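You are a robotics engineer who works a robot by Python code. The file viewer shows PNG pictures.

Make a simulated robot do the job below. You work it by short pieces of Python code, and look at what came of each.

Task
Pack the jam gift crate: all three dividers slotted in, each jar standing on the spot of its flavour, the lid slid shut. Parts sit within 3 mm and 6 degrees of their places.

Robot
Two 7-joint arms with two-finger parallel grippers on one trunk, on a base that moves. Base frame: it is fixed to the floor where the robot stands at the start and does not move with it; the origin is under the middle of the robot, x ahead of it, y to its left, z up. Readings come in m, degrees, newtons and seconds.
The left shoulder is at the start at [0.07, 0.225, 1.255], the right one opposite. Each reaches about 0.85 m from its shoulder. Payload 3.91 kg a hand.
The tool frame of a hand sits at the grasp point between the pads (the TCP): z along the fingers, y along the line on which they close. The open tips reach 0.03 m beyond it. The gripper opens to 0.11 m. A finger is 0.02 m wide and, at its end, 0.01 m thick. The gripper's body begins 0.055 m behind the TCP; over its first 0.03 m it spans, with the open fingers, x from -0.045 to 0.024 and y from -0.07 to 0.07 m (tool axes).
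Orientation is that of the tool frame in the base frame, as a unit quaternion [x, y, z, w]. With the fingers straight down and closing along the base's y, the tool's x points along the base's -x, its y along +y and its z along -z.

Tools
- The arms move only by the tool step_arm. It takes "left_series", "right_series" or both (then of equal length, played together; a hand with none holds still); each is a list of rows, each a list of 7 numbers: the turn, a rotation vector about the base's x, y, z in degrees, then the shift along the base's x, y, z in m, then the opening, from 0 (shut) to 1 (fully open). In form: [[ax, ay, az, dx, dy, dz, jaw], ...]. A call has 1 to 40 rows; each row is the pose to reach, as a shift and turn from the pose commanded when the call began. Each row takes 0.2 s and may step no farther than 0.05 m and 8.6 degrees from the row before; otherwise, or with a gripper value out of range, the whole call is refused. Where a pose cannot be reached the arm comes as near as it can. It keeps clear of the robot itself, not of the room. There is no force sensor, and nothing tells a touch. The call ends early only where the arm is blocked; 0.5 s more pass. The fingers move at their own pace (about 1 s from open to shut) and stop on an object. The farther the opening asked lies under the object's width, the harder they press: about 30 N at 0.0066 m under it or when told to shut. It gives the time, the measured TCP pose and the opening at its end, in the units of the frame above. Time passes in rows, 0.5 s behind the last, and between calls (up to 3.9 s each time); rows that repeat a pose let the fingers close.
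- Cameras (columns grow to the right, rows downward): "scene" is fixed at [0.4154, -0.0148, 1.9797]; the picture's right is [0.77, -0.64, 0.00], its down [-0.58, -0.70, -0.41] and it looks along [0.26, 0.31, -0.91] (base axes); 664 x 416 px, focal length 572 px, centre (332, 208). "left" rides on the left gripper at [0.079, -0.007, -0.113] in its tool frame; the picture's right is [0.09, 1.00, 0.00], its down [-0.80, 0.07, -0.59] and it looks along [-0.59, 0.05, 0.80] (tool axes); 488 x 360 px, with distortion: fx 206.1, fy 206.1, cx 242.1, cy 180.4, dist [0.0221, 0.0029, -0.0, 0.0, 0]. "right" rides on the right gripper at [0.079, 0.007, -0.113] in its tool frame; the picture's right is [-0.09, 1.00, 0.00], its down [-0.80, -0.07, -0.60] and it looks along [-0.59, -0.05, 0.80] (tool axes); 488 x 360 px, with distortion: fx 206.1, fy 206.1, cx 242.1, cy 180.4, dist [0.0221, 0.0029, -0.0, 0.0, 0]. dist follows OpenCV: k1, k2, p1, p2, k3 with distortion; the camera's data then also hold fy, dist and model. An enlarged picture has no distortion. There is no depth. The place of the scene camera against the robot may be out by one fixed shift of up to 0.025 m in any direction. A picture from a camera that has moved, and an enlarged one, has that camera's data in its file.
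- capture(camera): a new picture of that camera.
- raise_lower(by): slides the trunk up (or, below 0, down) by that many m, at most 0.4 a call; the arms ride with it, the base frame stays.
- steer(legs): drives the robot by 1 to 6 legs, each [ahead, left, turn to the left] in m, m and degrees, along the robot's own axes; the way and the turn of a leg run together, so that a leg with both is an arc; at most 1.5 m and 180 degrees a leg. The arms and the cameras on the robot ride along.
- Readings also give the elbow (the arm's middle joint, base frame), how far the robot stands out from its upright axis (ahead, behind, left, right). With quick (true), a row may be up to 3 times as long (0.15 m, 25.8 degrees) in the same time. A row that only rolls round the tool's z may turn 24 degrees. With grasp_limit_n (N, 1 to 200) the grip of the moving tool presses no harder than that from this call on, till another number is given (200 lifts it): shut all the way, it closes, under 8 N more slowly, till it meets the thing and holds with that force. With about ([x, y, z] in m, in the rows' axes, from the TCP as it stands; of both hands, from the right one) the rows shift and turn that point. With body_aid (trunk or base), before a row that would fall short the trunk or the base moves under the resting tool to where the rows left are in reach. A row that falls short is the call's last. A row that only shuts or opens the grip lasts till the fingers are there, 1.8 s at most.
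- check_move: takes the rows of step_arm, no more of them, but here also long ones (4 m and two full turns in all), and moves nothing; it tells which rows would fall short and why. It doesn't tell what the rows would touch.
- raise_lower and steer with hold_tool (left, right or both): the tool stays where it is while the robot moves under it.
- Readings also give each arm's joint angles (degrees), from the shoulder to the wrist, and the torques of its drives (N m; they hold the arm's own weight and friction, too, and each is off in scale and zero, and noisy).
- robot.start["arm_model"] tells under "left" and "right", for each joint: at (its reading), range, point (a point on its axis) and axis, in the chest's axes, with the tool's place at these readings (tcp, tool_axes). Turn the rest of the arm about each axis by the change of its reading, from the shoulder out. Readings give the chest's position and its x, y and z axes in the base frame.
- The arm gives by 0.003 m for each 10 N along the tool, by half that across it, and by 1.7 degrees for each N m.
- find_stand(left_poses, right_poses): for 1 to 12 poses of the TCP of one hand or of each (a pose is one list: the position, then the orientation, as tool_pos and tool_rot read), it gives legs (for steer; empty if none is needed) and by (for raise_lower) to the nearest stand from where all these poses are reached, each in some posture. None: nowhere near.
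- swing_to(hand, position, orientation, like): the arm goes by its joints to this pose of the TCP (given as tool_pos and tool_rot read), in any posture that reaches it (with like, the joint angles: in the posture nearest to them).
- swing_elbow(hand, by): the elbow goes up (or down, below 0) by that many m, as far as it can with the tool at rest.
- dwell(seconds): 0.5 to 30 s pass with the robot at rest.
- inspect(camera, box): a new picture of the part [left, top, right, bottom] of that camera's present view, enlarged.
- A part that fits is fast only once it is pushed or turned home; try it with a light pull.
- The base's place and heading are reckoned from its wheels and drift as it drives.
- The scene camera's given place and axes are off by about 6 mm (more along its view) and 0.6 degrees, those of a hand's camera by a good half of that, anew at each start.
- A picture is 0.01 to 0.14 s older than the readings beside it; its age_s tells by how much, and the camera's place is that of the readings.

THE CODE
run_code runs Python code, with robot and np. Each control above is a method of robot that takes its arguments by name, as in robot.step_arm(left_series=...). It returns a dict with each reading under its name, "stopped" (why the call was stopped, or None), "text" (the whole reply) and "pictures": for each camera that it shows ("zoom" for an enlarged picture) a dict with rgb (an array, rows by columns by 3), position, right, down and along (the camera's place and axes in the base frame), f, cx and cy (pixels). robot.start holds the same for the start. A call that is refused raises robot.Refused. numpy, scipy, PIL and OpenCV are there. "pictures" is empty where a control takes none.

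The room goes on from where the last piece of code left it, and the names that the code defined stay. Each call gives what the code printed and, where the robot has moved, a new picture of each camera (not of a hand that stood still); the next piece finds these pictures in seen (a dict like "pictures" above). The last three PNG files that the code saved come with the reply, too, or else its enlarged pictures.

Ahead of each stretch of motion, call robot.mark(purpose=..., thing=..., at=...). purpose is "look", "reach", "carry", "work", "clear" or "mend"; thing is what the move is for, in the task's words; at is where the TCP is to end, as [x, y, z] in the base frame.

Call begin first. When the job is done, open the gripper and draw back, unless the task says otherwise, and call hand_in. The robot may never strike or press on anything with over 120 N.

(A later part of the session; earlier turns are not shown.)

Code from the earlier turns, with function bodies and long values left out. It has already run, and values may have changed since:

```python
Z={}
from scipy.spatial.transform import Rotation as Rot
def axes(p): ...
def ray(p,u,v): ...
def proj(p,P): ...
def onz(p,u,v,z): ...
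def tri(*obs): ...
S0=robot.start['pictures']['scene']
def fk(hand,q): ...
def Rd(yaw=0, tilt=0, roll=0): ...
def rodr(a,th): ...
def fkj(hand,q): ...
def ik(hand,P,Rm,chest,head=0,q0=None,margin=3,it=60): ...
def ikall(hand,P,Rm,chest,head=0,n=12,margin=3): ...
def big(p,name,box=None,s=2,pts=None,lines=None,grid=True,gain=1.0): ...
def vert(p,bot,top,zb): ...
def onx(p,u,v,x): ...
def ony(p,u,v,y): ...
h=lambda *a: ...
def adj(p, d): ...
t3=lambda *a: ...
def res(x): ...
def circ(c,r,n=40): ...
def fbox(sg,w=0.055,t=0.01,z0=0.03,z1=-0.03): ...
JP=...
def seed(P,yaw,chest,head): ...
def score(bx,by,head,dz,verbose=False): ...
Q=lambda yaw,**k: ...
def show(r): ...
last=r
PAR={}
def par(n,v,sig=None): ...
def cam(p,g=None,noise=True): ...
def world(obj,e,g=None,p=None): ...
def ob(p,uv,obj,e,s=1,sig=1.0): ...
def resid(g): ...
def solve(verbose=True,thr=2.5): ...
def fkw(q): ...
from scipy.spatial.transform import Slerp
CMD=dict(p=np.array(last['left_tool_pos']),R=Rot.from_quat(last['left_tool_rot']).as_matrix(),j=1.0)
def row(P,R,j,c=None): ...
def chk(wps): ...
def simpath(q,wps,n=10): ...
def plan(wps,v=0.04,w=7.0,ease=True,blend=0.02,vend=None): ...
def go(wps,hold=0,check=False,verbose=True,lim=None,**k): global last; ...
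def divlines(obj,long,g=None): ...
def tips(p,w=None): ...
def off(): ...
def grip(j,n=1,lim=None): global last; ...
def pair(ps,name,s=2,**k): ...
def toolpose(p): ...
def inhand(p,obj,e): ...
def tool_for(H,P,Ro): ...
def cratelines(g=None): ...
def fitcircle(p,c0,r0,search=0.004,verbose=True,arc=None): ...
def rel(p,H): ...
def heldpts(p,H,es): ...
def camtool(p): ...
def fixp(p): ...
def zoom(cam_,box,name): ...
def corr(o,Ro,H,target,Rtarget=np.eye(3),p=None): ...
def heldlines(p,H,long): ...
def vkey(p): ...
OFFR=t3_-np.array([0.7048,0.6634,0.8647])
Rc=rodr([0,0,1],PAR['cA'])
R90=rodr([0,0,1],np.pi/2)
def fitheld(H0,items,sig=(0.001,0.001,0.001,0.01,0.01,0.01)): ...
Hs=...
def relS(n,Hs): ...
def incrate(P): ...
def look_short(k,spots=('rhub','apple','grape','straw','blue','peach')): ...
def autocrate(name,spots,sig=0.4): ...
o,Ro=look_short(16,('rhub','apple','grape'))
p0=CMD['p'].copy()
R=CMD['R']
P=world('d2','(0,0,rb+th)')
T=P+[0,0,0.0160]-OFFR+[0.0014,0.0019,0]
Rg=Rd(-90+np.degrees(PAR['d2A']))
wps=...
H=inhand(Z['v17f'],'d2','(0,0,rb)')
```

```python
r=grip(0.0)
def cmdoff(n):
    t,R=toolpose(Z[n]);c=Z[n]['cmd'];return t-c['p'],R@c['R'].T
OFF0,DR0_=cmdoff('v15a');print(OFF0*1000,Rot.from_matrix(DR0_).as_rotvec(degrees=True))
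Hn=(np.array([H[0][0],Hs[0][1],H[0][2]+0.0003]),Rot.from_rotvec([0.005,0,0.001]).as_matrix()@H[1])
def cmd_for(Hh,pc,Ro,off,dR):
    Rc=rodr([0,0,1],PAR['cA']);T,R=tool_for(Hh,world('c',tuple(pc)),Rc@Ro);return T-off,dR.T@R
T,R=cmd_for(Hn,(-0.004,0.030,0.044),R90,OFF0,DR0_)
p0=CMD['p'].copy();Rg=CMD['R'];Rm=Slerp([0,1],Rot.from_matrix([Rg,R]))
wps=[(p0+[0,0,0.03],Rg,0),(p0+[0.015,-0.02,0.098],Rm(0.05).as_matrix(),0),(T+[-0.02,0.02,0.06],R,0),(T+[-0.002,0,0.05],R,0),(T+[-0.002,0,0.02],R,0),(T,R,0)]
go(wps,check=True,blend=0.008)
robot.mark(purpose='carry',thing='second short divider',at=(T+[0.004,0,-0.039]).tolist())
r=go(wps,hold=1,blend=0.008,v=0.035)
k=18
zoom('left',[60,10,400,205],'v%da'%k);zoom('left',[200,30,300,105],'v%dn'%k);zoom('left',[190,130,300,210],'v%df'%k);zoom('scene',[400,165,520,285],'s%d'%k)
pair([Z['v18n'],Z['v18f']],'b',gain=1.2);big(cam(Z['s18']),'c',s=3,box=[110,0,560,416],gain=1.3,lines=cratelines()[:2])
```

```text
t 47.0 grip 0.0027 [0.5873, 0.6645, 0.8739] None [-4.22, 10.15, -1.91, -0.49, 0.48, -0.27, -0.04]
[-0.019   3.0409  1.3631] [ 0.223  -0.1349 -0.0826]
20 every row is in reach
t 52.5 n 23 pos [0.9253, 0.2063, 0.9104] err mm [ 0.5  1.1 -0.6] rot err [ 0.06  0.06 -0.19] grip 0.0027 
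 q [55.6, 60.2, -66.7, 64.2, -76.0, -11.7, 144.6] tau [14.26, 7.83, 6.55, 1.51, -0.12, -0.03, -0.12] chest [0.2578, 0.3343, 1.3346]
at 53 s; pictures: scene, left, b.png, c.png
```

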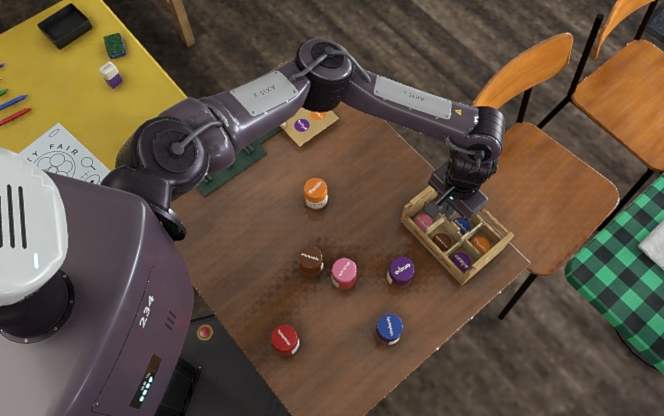

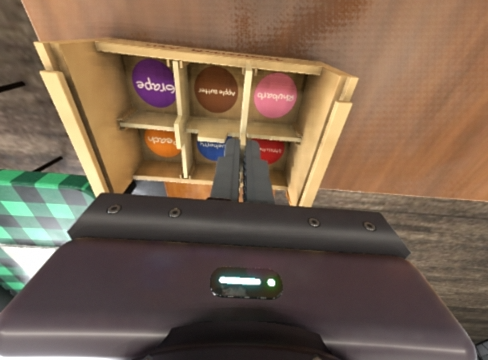

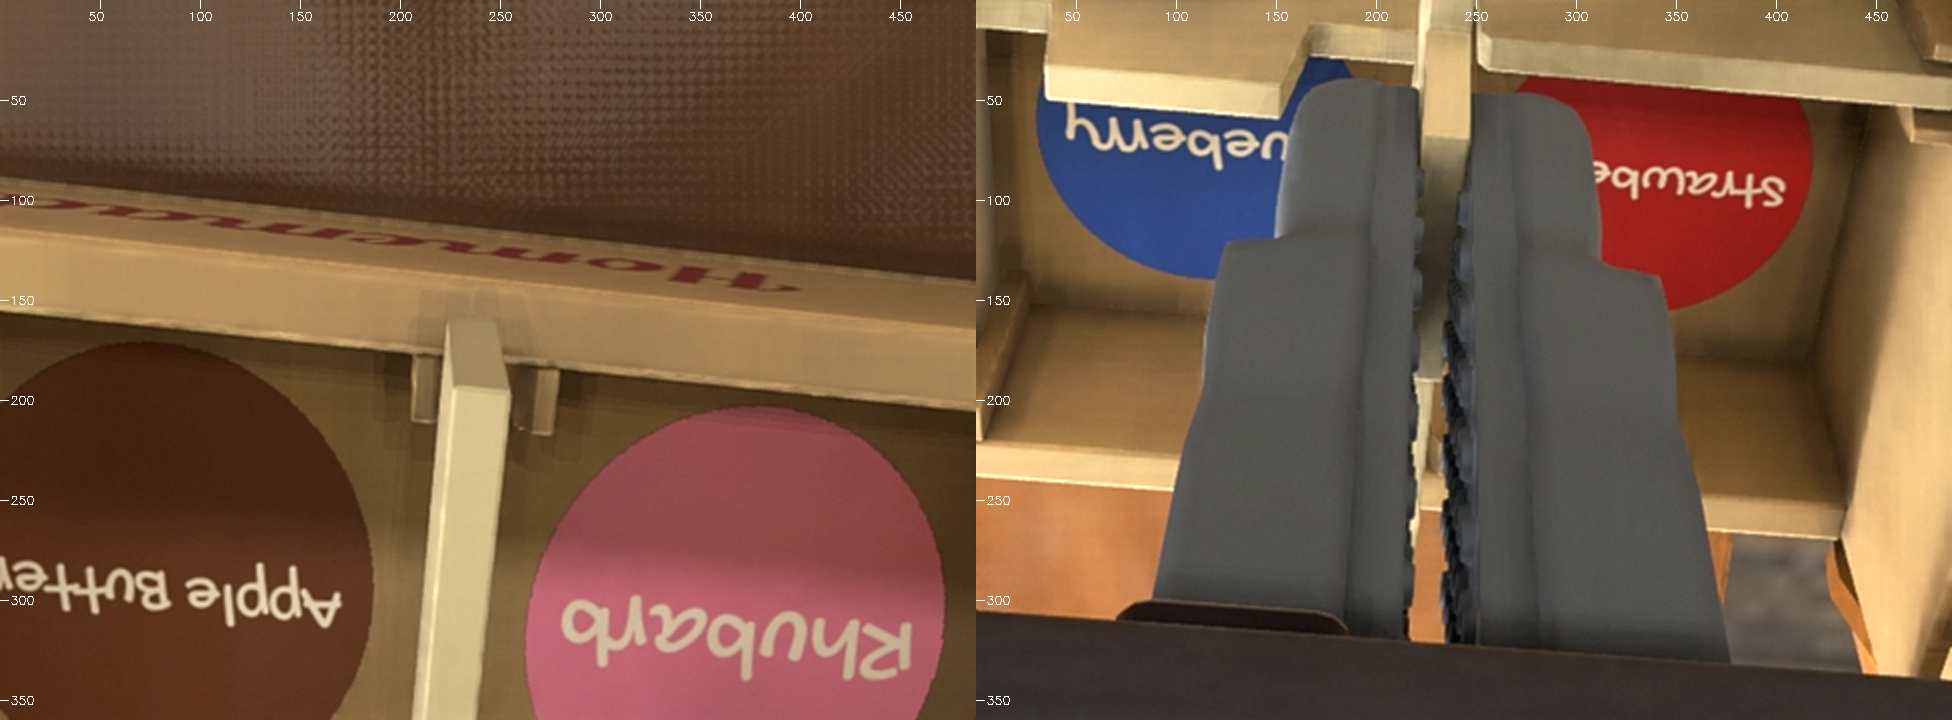

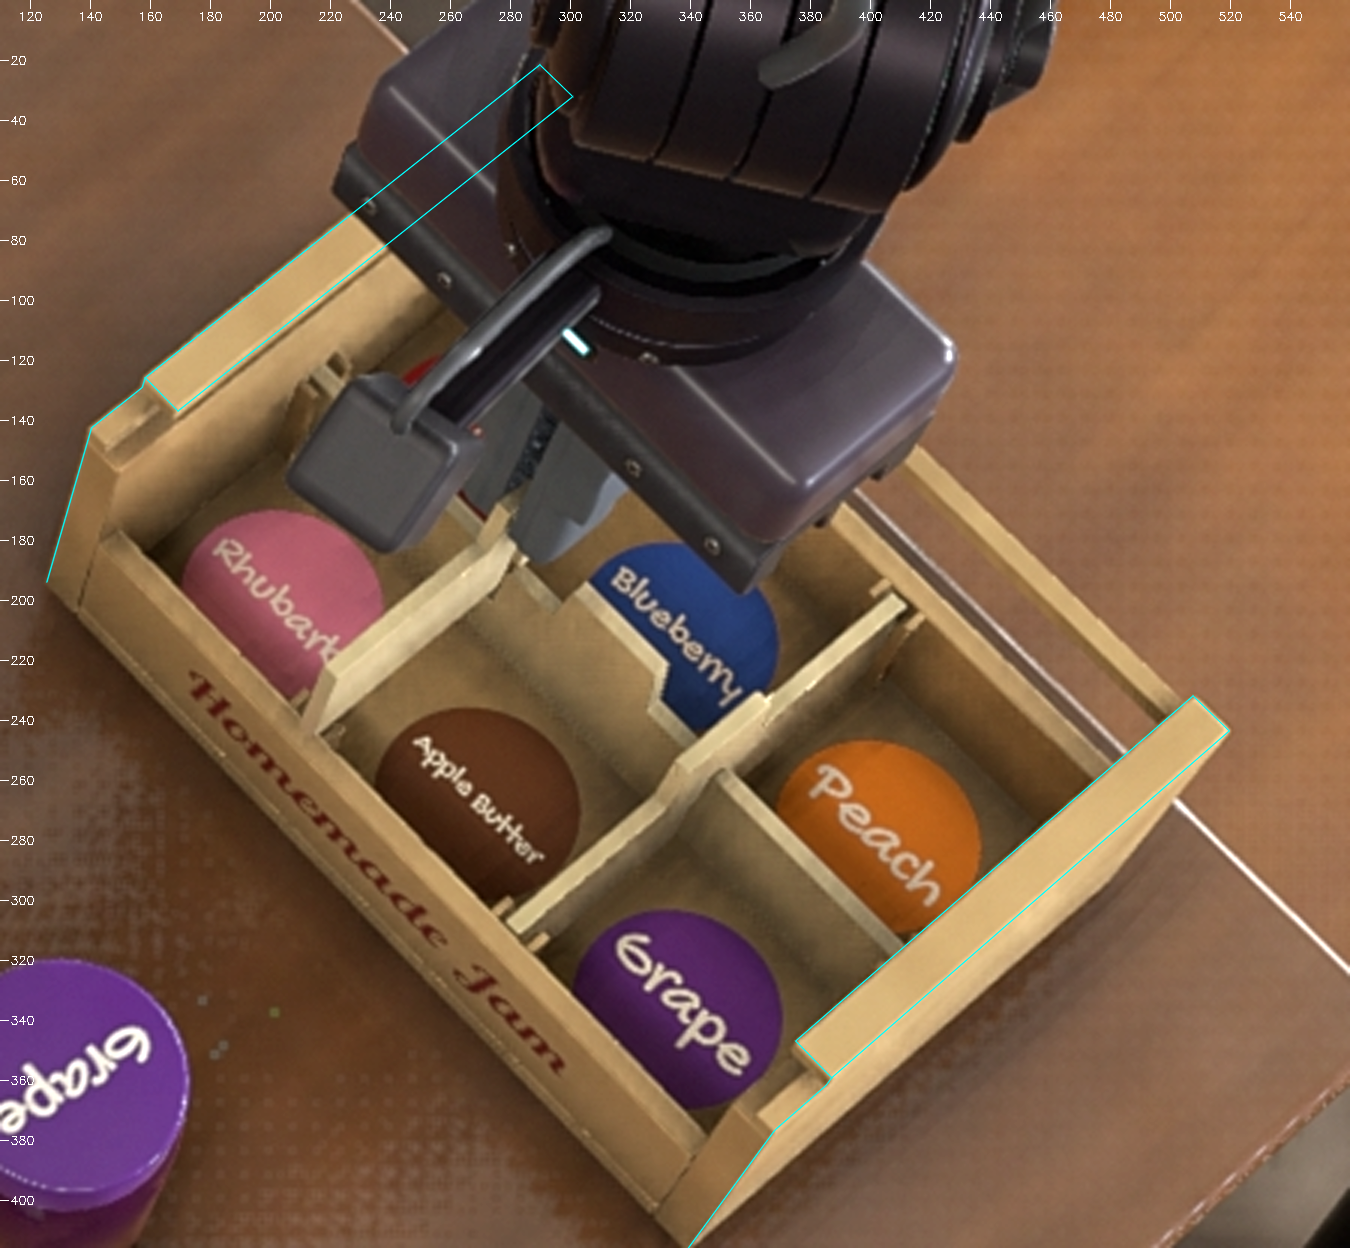

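```python
Hs=fitheld(Hn,[('v18n',(453,385),'(-dt,Ls,dh)'),('v18n',(511,391),'(dt,Ls,dh)'),('v18n',(447,319),'(-dt,Ls,0)'),('v18n',(497,323),'(dt,Ls,0)'),('v18f',(1422-976,135),'(-dt,tb,th)'),('v18f',(1471-976,139),'(dt,tb,th)')])
autocrate('v18a',('rhub','apple','grape','peach'))
for uv,e in [((411,422),'(-W+tf+rp,pit/2-ro,rh)'),((553,436),'(-W+tf+rp,pit/2+ro,rh)')]: ob('v18n',uv,'c',e,2,1.2)
solve(False);o,Ro=relS('v18a',Hs)
r=go([(CMD['p']+Rc@(np.array([0,0.0300,0.0405])-o),CMD['R'],0)],v=0.003,blend=0,ease=False)
def look_short(k,spots):
    zoom('left',[60,10,400,205],'v%da'%k);zoom('left',[200,30,300,105],'v%dn'%k);zoom('left',[190,130,300,210],'v%df'%k);zoom('scene',[400,165,520,285],'s%d'%k)
    autocrate('v%da'%k,spots);solve(False);o,Ro=relS('v%da'%k,Hs)
    pair([cam(Z['v%dn'%k]),cam(Z['v%df'%k])],'b',gain=1.2,lines=heldlines(Z['v%da'%k],Hs,0))
    return o,Ro
o,Ro=look_short(19,('rhub','apple','grape','peach'))
```

```text
held change mm [-0.6626  0.1523  0.5497] deg [-0.2384 -0.2767 -0.1988] res [ 0.  -0.   0.3 -0.1  0.2 -0.4 -0.5  0.1  0.1  0.1 -0.2  0.2]
spots [('rhub', [1.0, 0.9]), ('apple', [0.9, 0.8]), ('grape', [1.0, 1.1]), ('peach', [1.1, 1.4])]
held in crate mm [-4.1081 28.0977 42.4037] [ 0.0964 -0.2838  0.1082]
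t 53.2 n 2 pos [0.9292, 0.2083, 0.9077] err mm [ 0.3  1.1 -1.4] rot err [ 0.18  0.06 -0.19] grip 0.0027 
 q [55.8, 59.9, -66.8, 62.6, -75.8, -11.4, 143.4] tau [14.75, 6.97, 6.61, 2.22, 0.05, -0.04, -0.11] chest [0.2578, 0.3343, 1.3346]
spots [('rhub', [1.2, 1.6]), ('apple', [1.2, 1.5]), ('grape', [1.1, 1.9])]
held in crate mm [ 0.9905 30.8325 40.117 ] [ 0.0789 -0.2668  0.0773]
at 53 s; pictures: scene, left, b.png
```

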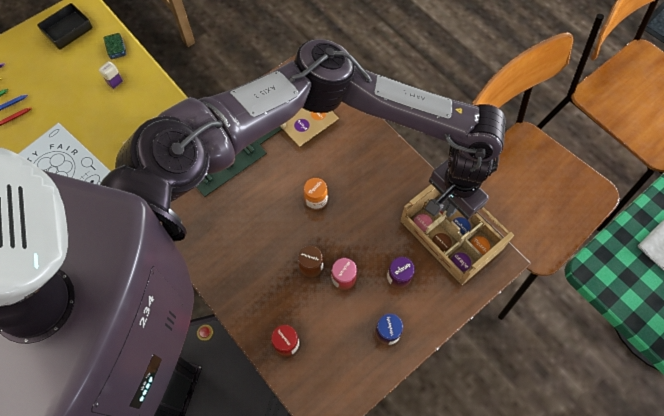

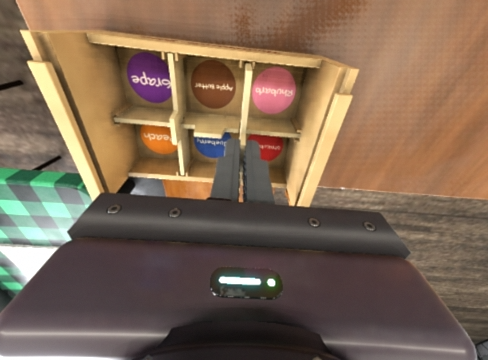

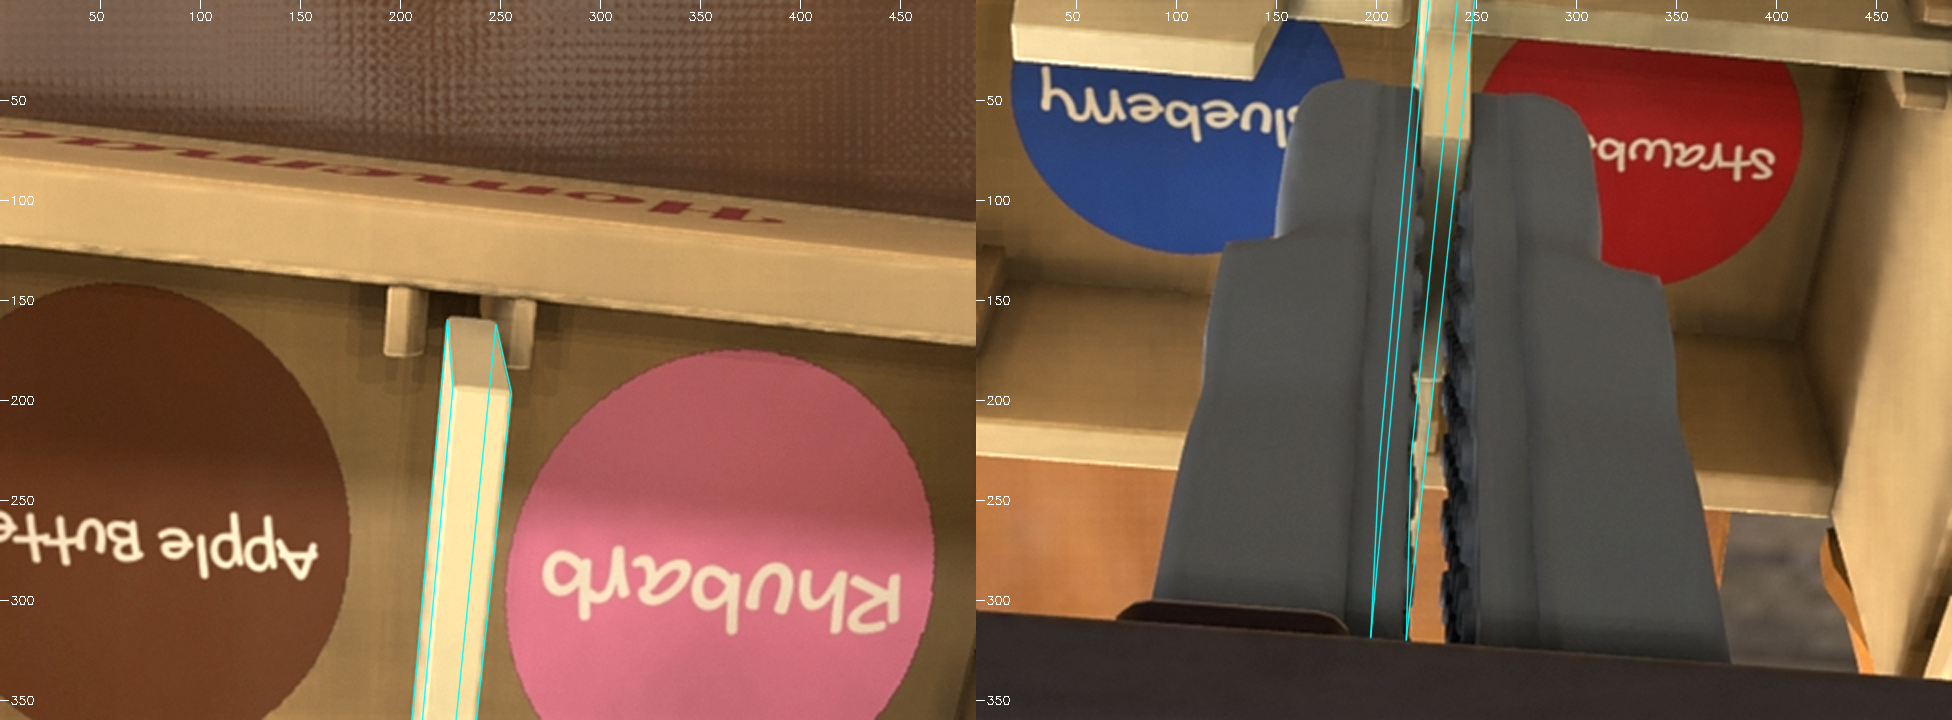

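```python
p0=CMD['p'].copy();R=CMD['R']
pts=[(p0+d,R,0) for d in ([-0.0009,-0.0008,0],[-0.0009,-0.0008,-0.002],[-0.0009,-0.0008,-0.006],[-0.0009,-0.0008,-0.012],[-0.0009,-0.0008,-0.018],[-0.0009,-0.0008,-0.022])]
def gorows(pts,lim=None):
    global last
    kw={} if lim is None else dict(grasp_limit_n=lim)
    r=robot.step_arm(left_series=[row(*p) for p in pts],**kw);last=r
    if r['stopped'] is None: CMD.update(p=np.array(pts[-1][0]),R=pts[-1][1],j=pts[-1][2])
    else: print('STOPPED',r['text']);CMD.update(p=np.array(r['left_tool_pos']),R=Rot.from_quat(r['left_tool_rot']).as_matrix(),j=pts[-1][2])
    print('t',r['time'],'err',((np.array(r['left_tool_pos'])-CMD['p'])*1000).round(1),'grip',r['left_grip_width'],'tau',r['left_joint torques']);return r
r=gorows(pts)
o,Ro=look_short(20,('rhub','apple','grape'))
```

```text
t 54.8 err [0.2 1.9 0.7] grip 0.0027 tau [14.04, 7.58, 6.23, 1.9, 0.07, -0.01, -0.12]
spots [('rhub', [0.7, -0.8]), ('apple', [0.5, -0.9]), ('grape', [0.5, -0.7])]
held in crate mm [ 0.2675 29.3554 18.7293] [ 0.1272 -0.2882  0.0136]
at 55 s; pictures: scene, left, b.png
```

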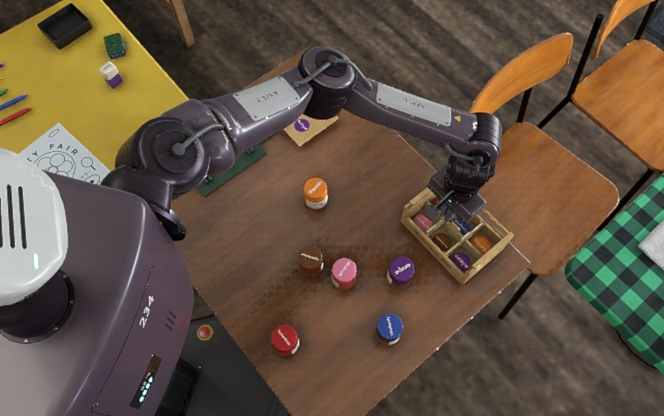

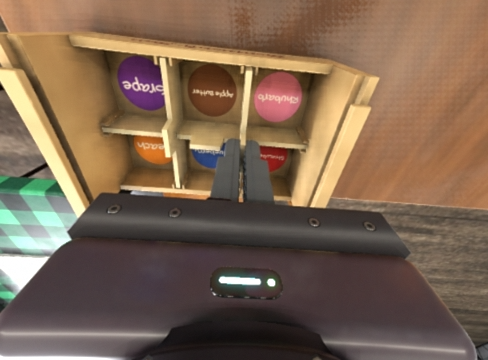

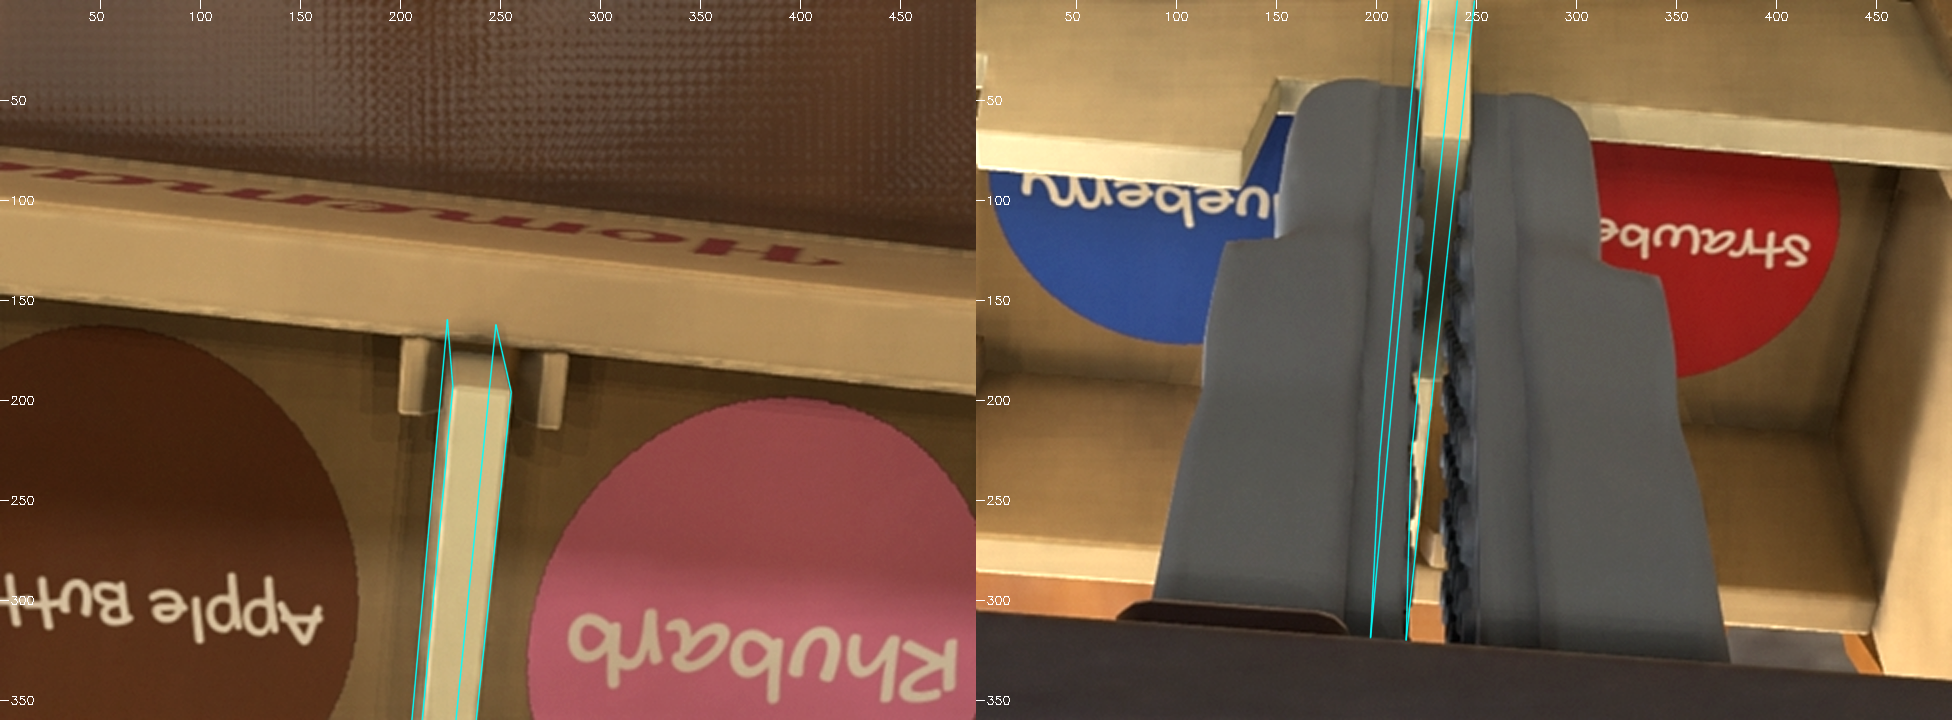

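```python
r=go([(CMD['p']+Rc@(np.array([0.0001,0.0298,0.0033])-o),CMD['R'],0)],v=0.006,blend=0)
o,Ro=look_short(21,('rhub','apple','grape'))
JARS=dict((n,world(n,'(0,0,jh)')) for n in JP);JARS['rhub']=onz(cam(Z['s17j']),294,344,PAR['z0']+PAR['jh'])
def measure_jar(n,tag='sj'):
    c=cam(dict(S0,cam='scene'));u,v=proj(c,JARS[n])[0];zoom('scene',[u-50,v-31,u+50,v+31],tag)
    uv,c_,r_=fitcircle(tag,JARS[n],0.024,search=0.003,arc=(-50,150),verbose=False)
    uv2,c2,r2=fitcircle(tag,JARS[n],0.024,search=0.002,verbose=False)
    print(n,(c_*1000).round(1),round(r_*1000,2),(c2*1000).round(1),round(r2*1000,2),'was',(JARS[n]*1000).round(1));return c_
for n in JARS: measure_jar(n,'sj'+n)
pair([cam(Z['sjblue']),cam(Z['sjpeach'])],'a',s=3,box=[200,80,460,380],lines=[circ(JARS['blue'],0.024),circ(JARS['peach'],0.024),circ(JARS['blue']-[0,0,0.064],0.025),circ(JARS['peach']-[0,0,0.064],0.025)],gain=1.3)
```

```text
t 56.1 n 5 pos [0.9273, 0.2104, 0.8744] err mm [-0.5  3.6  2.7] rot err [ 0.06  0.17 -0.19] grip 0.0027 
 q [53.0, 56.9, -67.7, 57.8, -71.3, -11.2, 140.8] tau [13.45, 6.7, 5.46, 1.57, -0.04, 0.01, -0.17] chest [0.2569, 0.3338, 1.3334]
spots [('rhub', [-0.1, -0.2]), ('apple', [0.0, 0.0]), ('grape', [0.2, 0.4])]
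held in crate mm [-0.3979 30.5814  4.6358] [ 0.1225 -0.1036  0.1126]
straw [500.  218.8 864.7] 23.68 [499.9 218.5 864.7] 23.92 was [500.4 217.8 864.7]
blue [675.2 104.3 864.7] 24.42 [675.7 104.5 864.7] 24.03 was [674.6 104.8 864.7]
peach [749.1 435.3 864.7] 24.44 [749.4 435.6 864.7] 24.15 was [749.3 435.2 864.7]
rhub [679.4 251.2 864.7] 24.42 [679.6 251.4 864.7] 24.27 was [679.2 252.2 864.7]
apple [641.8 317.3 864.7] 24.08 [642.  317.4 864.7] 23.97 was [642.  317.1 864.7]
grape [773.2 178.1 864.7] 24.48 [773.7 178.3 864.7] 24.11 was [773.  178.7 864.7]
at 56 s; pictures: scene, left, b.png, a.png
```

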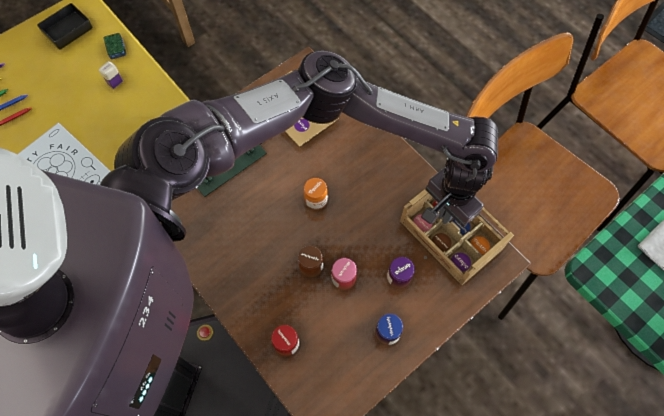

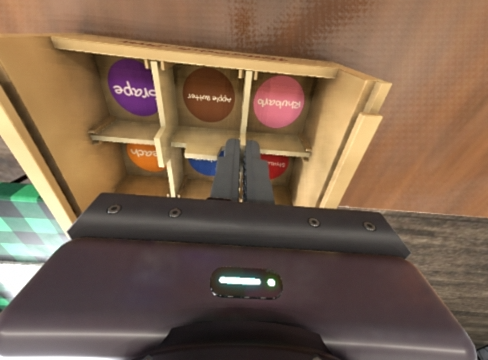

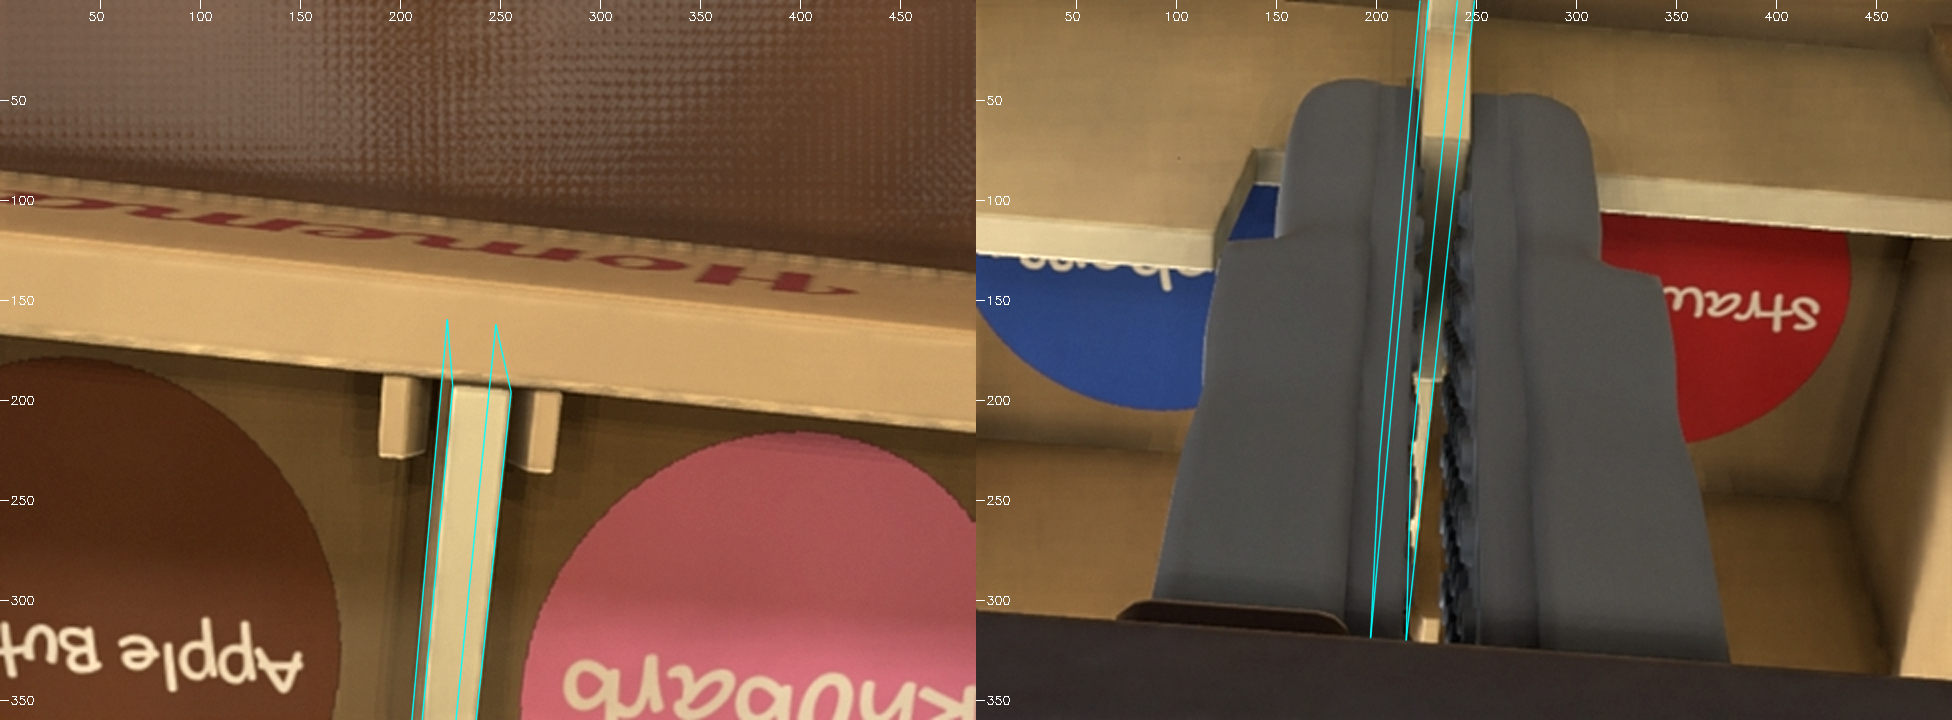

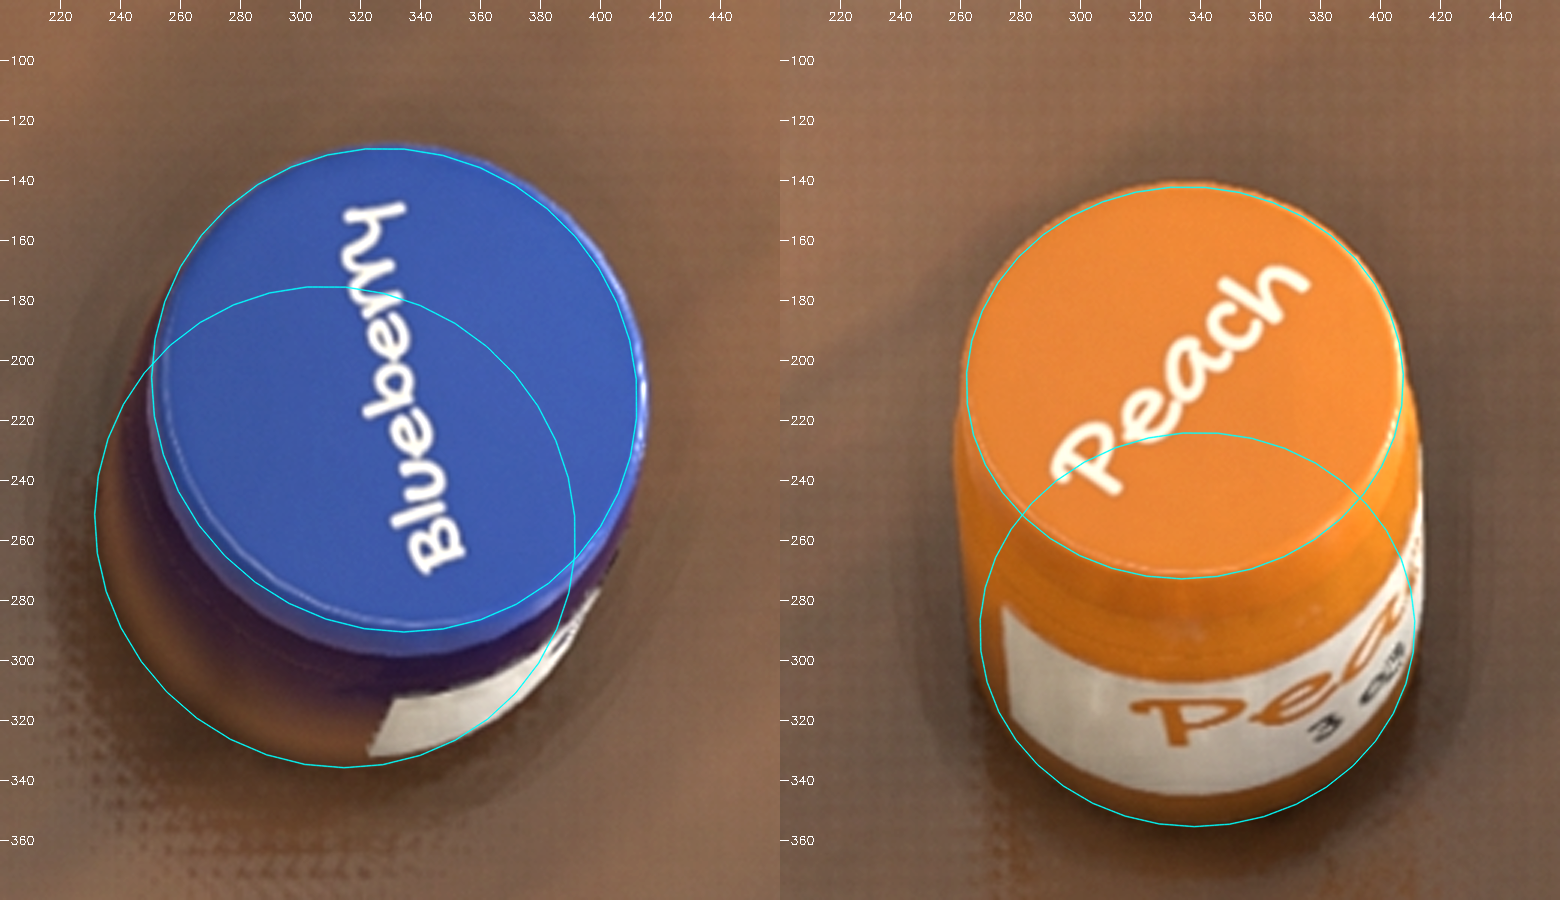

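```python
from scipy.optimize import differential_evolution
CELL=dict(straw=(29.9,59.8),blue=(29.9,0),peach=(29.9,-59.8),rhub=(-29.9,59.8),apple=(-29.9,0),grape=(-29.9,-59.8))
def margins(c,psi,hx,placed,u0=24.4,u1=36.0):
    """c jar centre (mm, crate), psi tool yaw in crate frame, hx jar offset along tool x"""
    a=np.radians(psi);tx=np.array([-np.cos(a),-np.sin(a)]);ty=np.array([-np.sin(a),np.cos(a)]);t=np.array(c)-hx*tx
    P=np.array([t+sx*tx+sg*u*ty for sg in(-1,1) for u in (u0,u1) for sx in np.linspace(-10,10,11)])
    m=dict(rail=58.1-P[:,0].max(),wall=87.7-np.abs(P[:,1]).max())
    for n,q in placed.items(): m[n]=np.linalg.norm(P-q,axis=1).min()-24.4
    return m
pl={}
for n,psi,hx,d in [('straw',-135,8.5,(-1,-0.7)),('peach',-45,-8.5,(-1,0.7))]:
    c=np.array(CELL[n])+d;print(n,{k:round(v,1) for k,v in margins(c,psi,hx,pl).items()});pl[n]=c
for n,rngp in [('blue',(-60,-10)),('blue',(-170,-120)),('rhub',(-150,-90)),('grape',(-90,-30)),('apple',(-70,-20))]:
    f=lambda x:-min(margins(np.array(CELL[n])+x[2:]/max(1,np.linalg.norm(x[2:])/(1.4 if n=='blue' else 0.01)),x[0],x[1],{k:v for k,v in pl.items() if k!=n}).values())+0.15*abs(x[1])
    s=differential_evolution(f,[rngp,(-8,8),(-1.4,1.4),(-1.4,1.4)],seed=0,maxiter=25,popsize=10,polish=False);x=s.x;d=x[2:]/max(1,np.linalg.norm(x[2:])/(1.4 if n=='blue' else 0.01));c=np.array(CELL[n])+d
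    print(n,x[:2].round(1),d.round(1),{k:round(v,1) for k,v in margins(c,x[0],x[1],{k:v for k,v in pl.items() if k!=n}).items()});pl[n]=c
p0=CMD['p'].copy();J=JARS['straw']
for yw in (-45,-90,-135,-170):
    print(yw);chk([(p0+[0,0,0.07],CMD['R']),([J[0],J[1],0.94],Rd(yw)),([J[0],J[1],0.885],Rd(yw)),([J[0],J[1],0.96],Rd(yw)),([0.95,0.23,0.96],Rd(-135)),([0.95,0.23,0.89],Rd(-135))])
```

```text
straw {'rail': np.float64(2.7), 'wall': np.float64(2.1)}
peach {'rail': np.float64(2.7), 'wall': np.float64(2.1), 'straw': np.float64(56.2)}
blue [-33.5  -0.9] [-1.1 -0.9] {'rail': np.float64(1.8), 'wall': np.float64(51.8), 'straw': np.float64(1.8), 'peach': np.float64(1.9)}
blue [-146.4    1.1] [-0.9  1. ] {'rail': np.float64(1.8), 'wall': np.float64(51.8), 'straw': np.float64(1.9), 'peach': np.float64(1.9)}
rhub [-121.6    8. ] [-0. -0.] {'rail': np.float64(56.3), 'wall': np.float64(7.3), 'straw': np.float64(7.3), 'peach': np.float64(68.3), 'blue': np.float64(20.6)}
grape [-58.4  -8. ] [-0.  0.] {'rail': np.float64(56.3), 'wall': np.float64(7.3), 'straw': np.float64(68.3), 'peach': np.float64(7.3), 'blue': np.float64(21.7), 'rhub': np.float64(63.6)}
apple [-43.8   0. ] [-0.  0.] {'rail': np.float64(55.9), 'wall': np.float64(54.8), 'straw': np.float64(23.0), 'peach': np.float64(52.3), 'blue': np.float64(7.8), 'rhub': np.float64(7.8), 'grape': np.float64(7.8)}
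-45
left hand would fall short: row 2, 3, 4 (row 2: joint 5, 7 at its end (1 is at the shoulder); short by 0.097 m and 10.0 degrees; another posture of the arm reaches the last pose; with body_aid the robot looks for a place from which the rows are in reach)
-90
every row is in reach
-135
every row is in reach
-170
every row is in reach
at 56 s; pictures: scene
```

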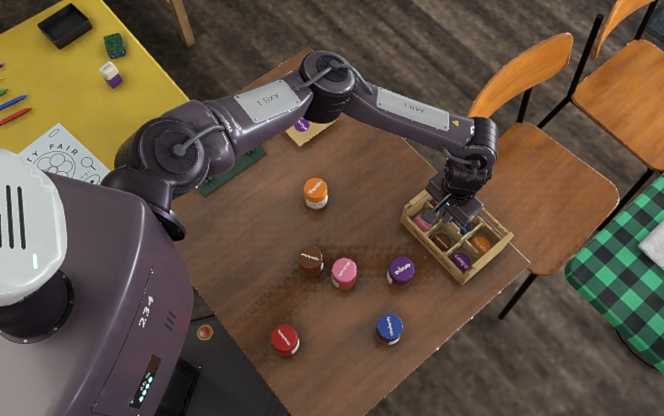

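```python
p0=CMD['p'].copy();R=CMD['R']
robot.mark(purpose='clear',thing='second short divider',at=(p0+[0,0,0.06]).tolist())
r=grip(0.08)
CA=np.degrees(PAR['cA']);OFFJ=np.array([0,0.002,0.0005]);JO=0.62
def pregrasp(n,psi,hx,up=0.012):
    Rg=Rd(psi+CA);return JARS[n]-hx*Rg[:,0]+[0,0,0.031+up]-OFFJ,Rg
JARS['straw']=np.array([0.5002,0.2185,0.8647])
T,Rg=pregrasp('straw',-135,0.0085)
robot.mark(purpose='reach',thing='strawberry jar',at=(T-[0,0,0.022]).tolist())
wps=[(p0+[0,0,0.025],R,0.08),(p0+[-0.003,0,0.05],R,0.1),(p0+[-0.04,0,0.065],Rd(-8),0.2),(T+[0.02,0,0.025],Rg,JO),(T,Rg,JO)]
go(wps,check=True,blend=0.012,w=8.0)
r=go(wps,hold=1,blend=0.012,w=8.0)
zoom('left',[150,40,340,205],'j1');zoom('scene',[400,165,520,285],'s22')
big(cam(Z['j1']),'a',s=3,lines=[circ(JARS['straw'],0.024),circ(JARS['straw']-[0,0,0.012],0.0244),circ(JARS['straw']-[0,0,0.064],0.025)]);big(Z['s22'],'c',s=3,box=[110,0,560,416],gain=1.3)
```

```text
t 57.1 grip 0.0097 [0.9265, 0.2105, 0.8714] None [14.33, 7.88, 6.25, 1.39, 0.01, -0.04, -0.15]
21 every row is in reach
t 62.6 n 22 pos [0.4948, 0.212, 0.9082] err mm [0.5 1.6 1. ] rot err [ 0.15 -0.06  0.01] grip 0.0676 
 q [71.5, 38.6, -112.7, 129.4, -71.6, -32.7, 99.0] tau [10.09, 1.11, 4.39, 4.02, 0.04, -0.1, -0.15] chest [0.2575, 0.334, 1.3324]
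at 63 s; pictures: scene, left, a.png, c.png
```

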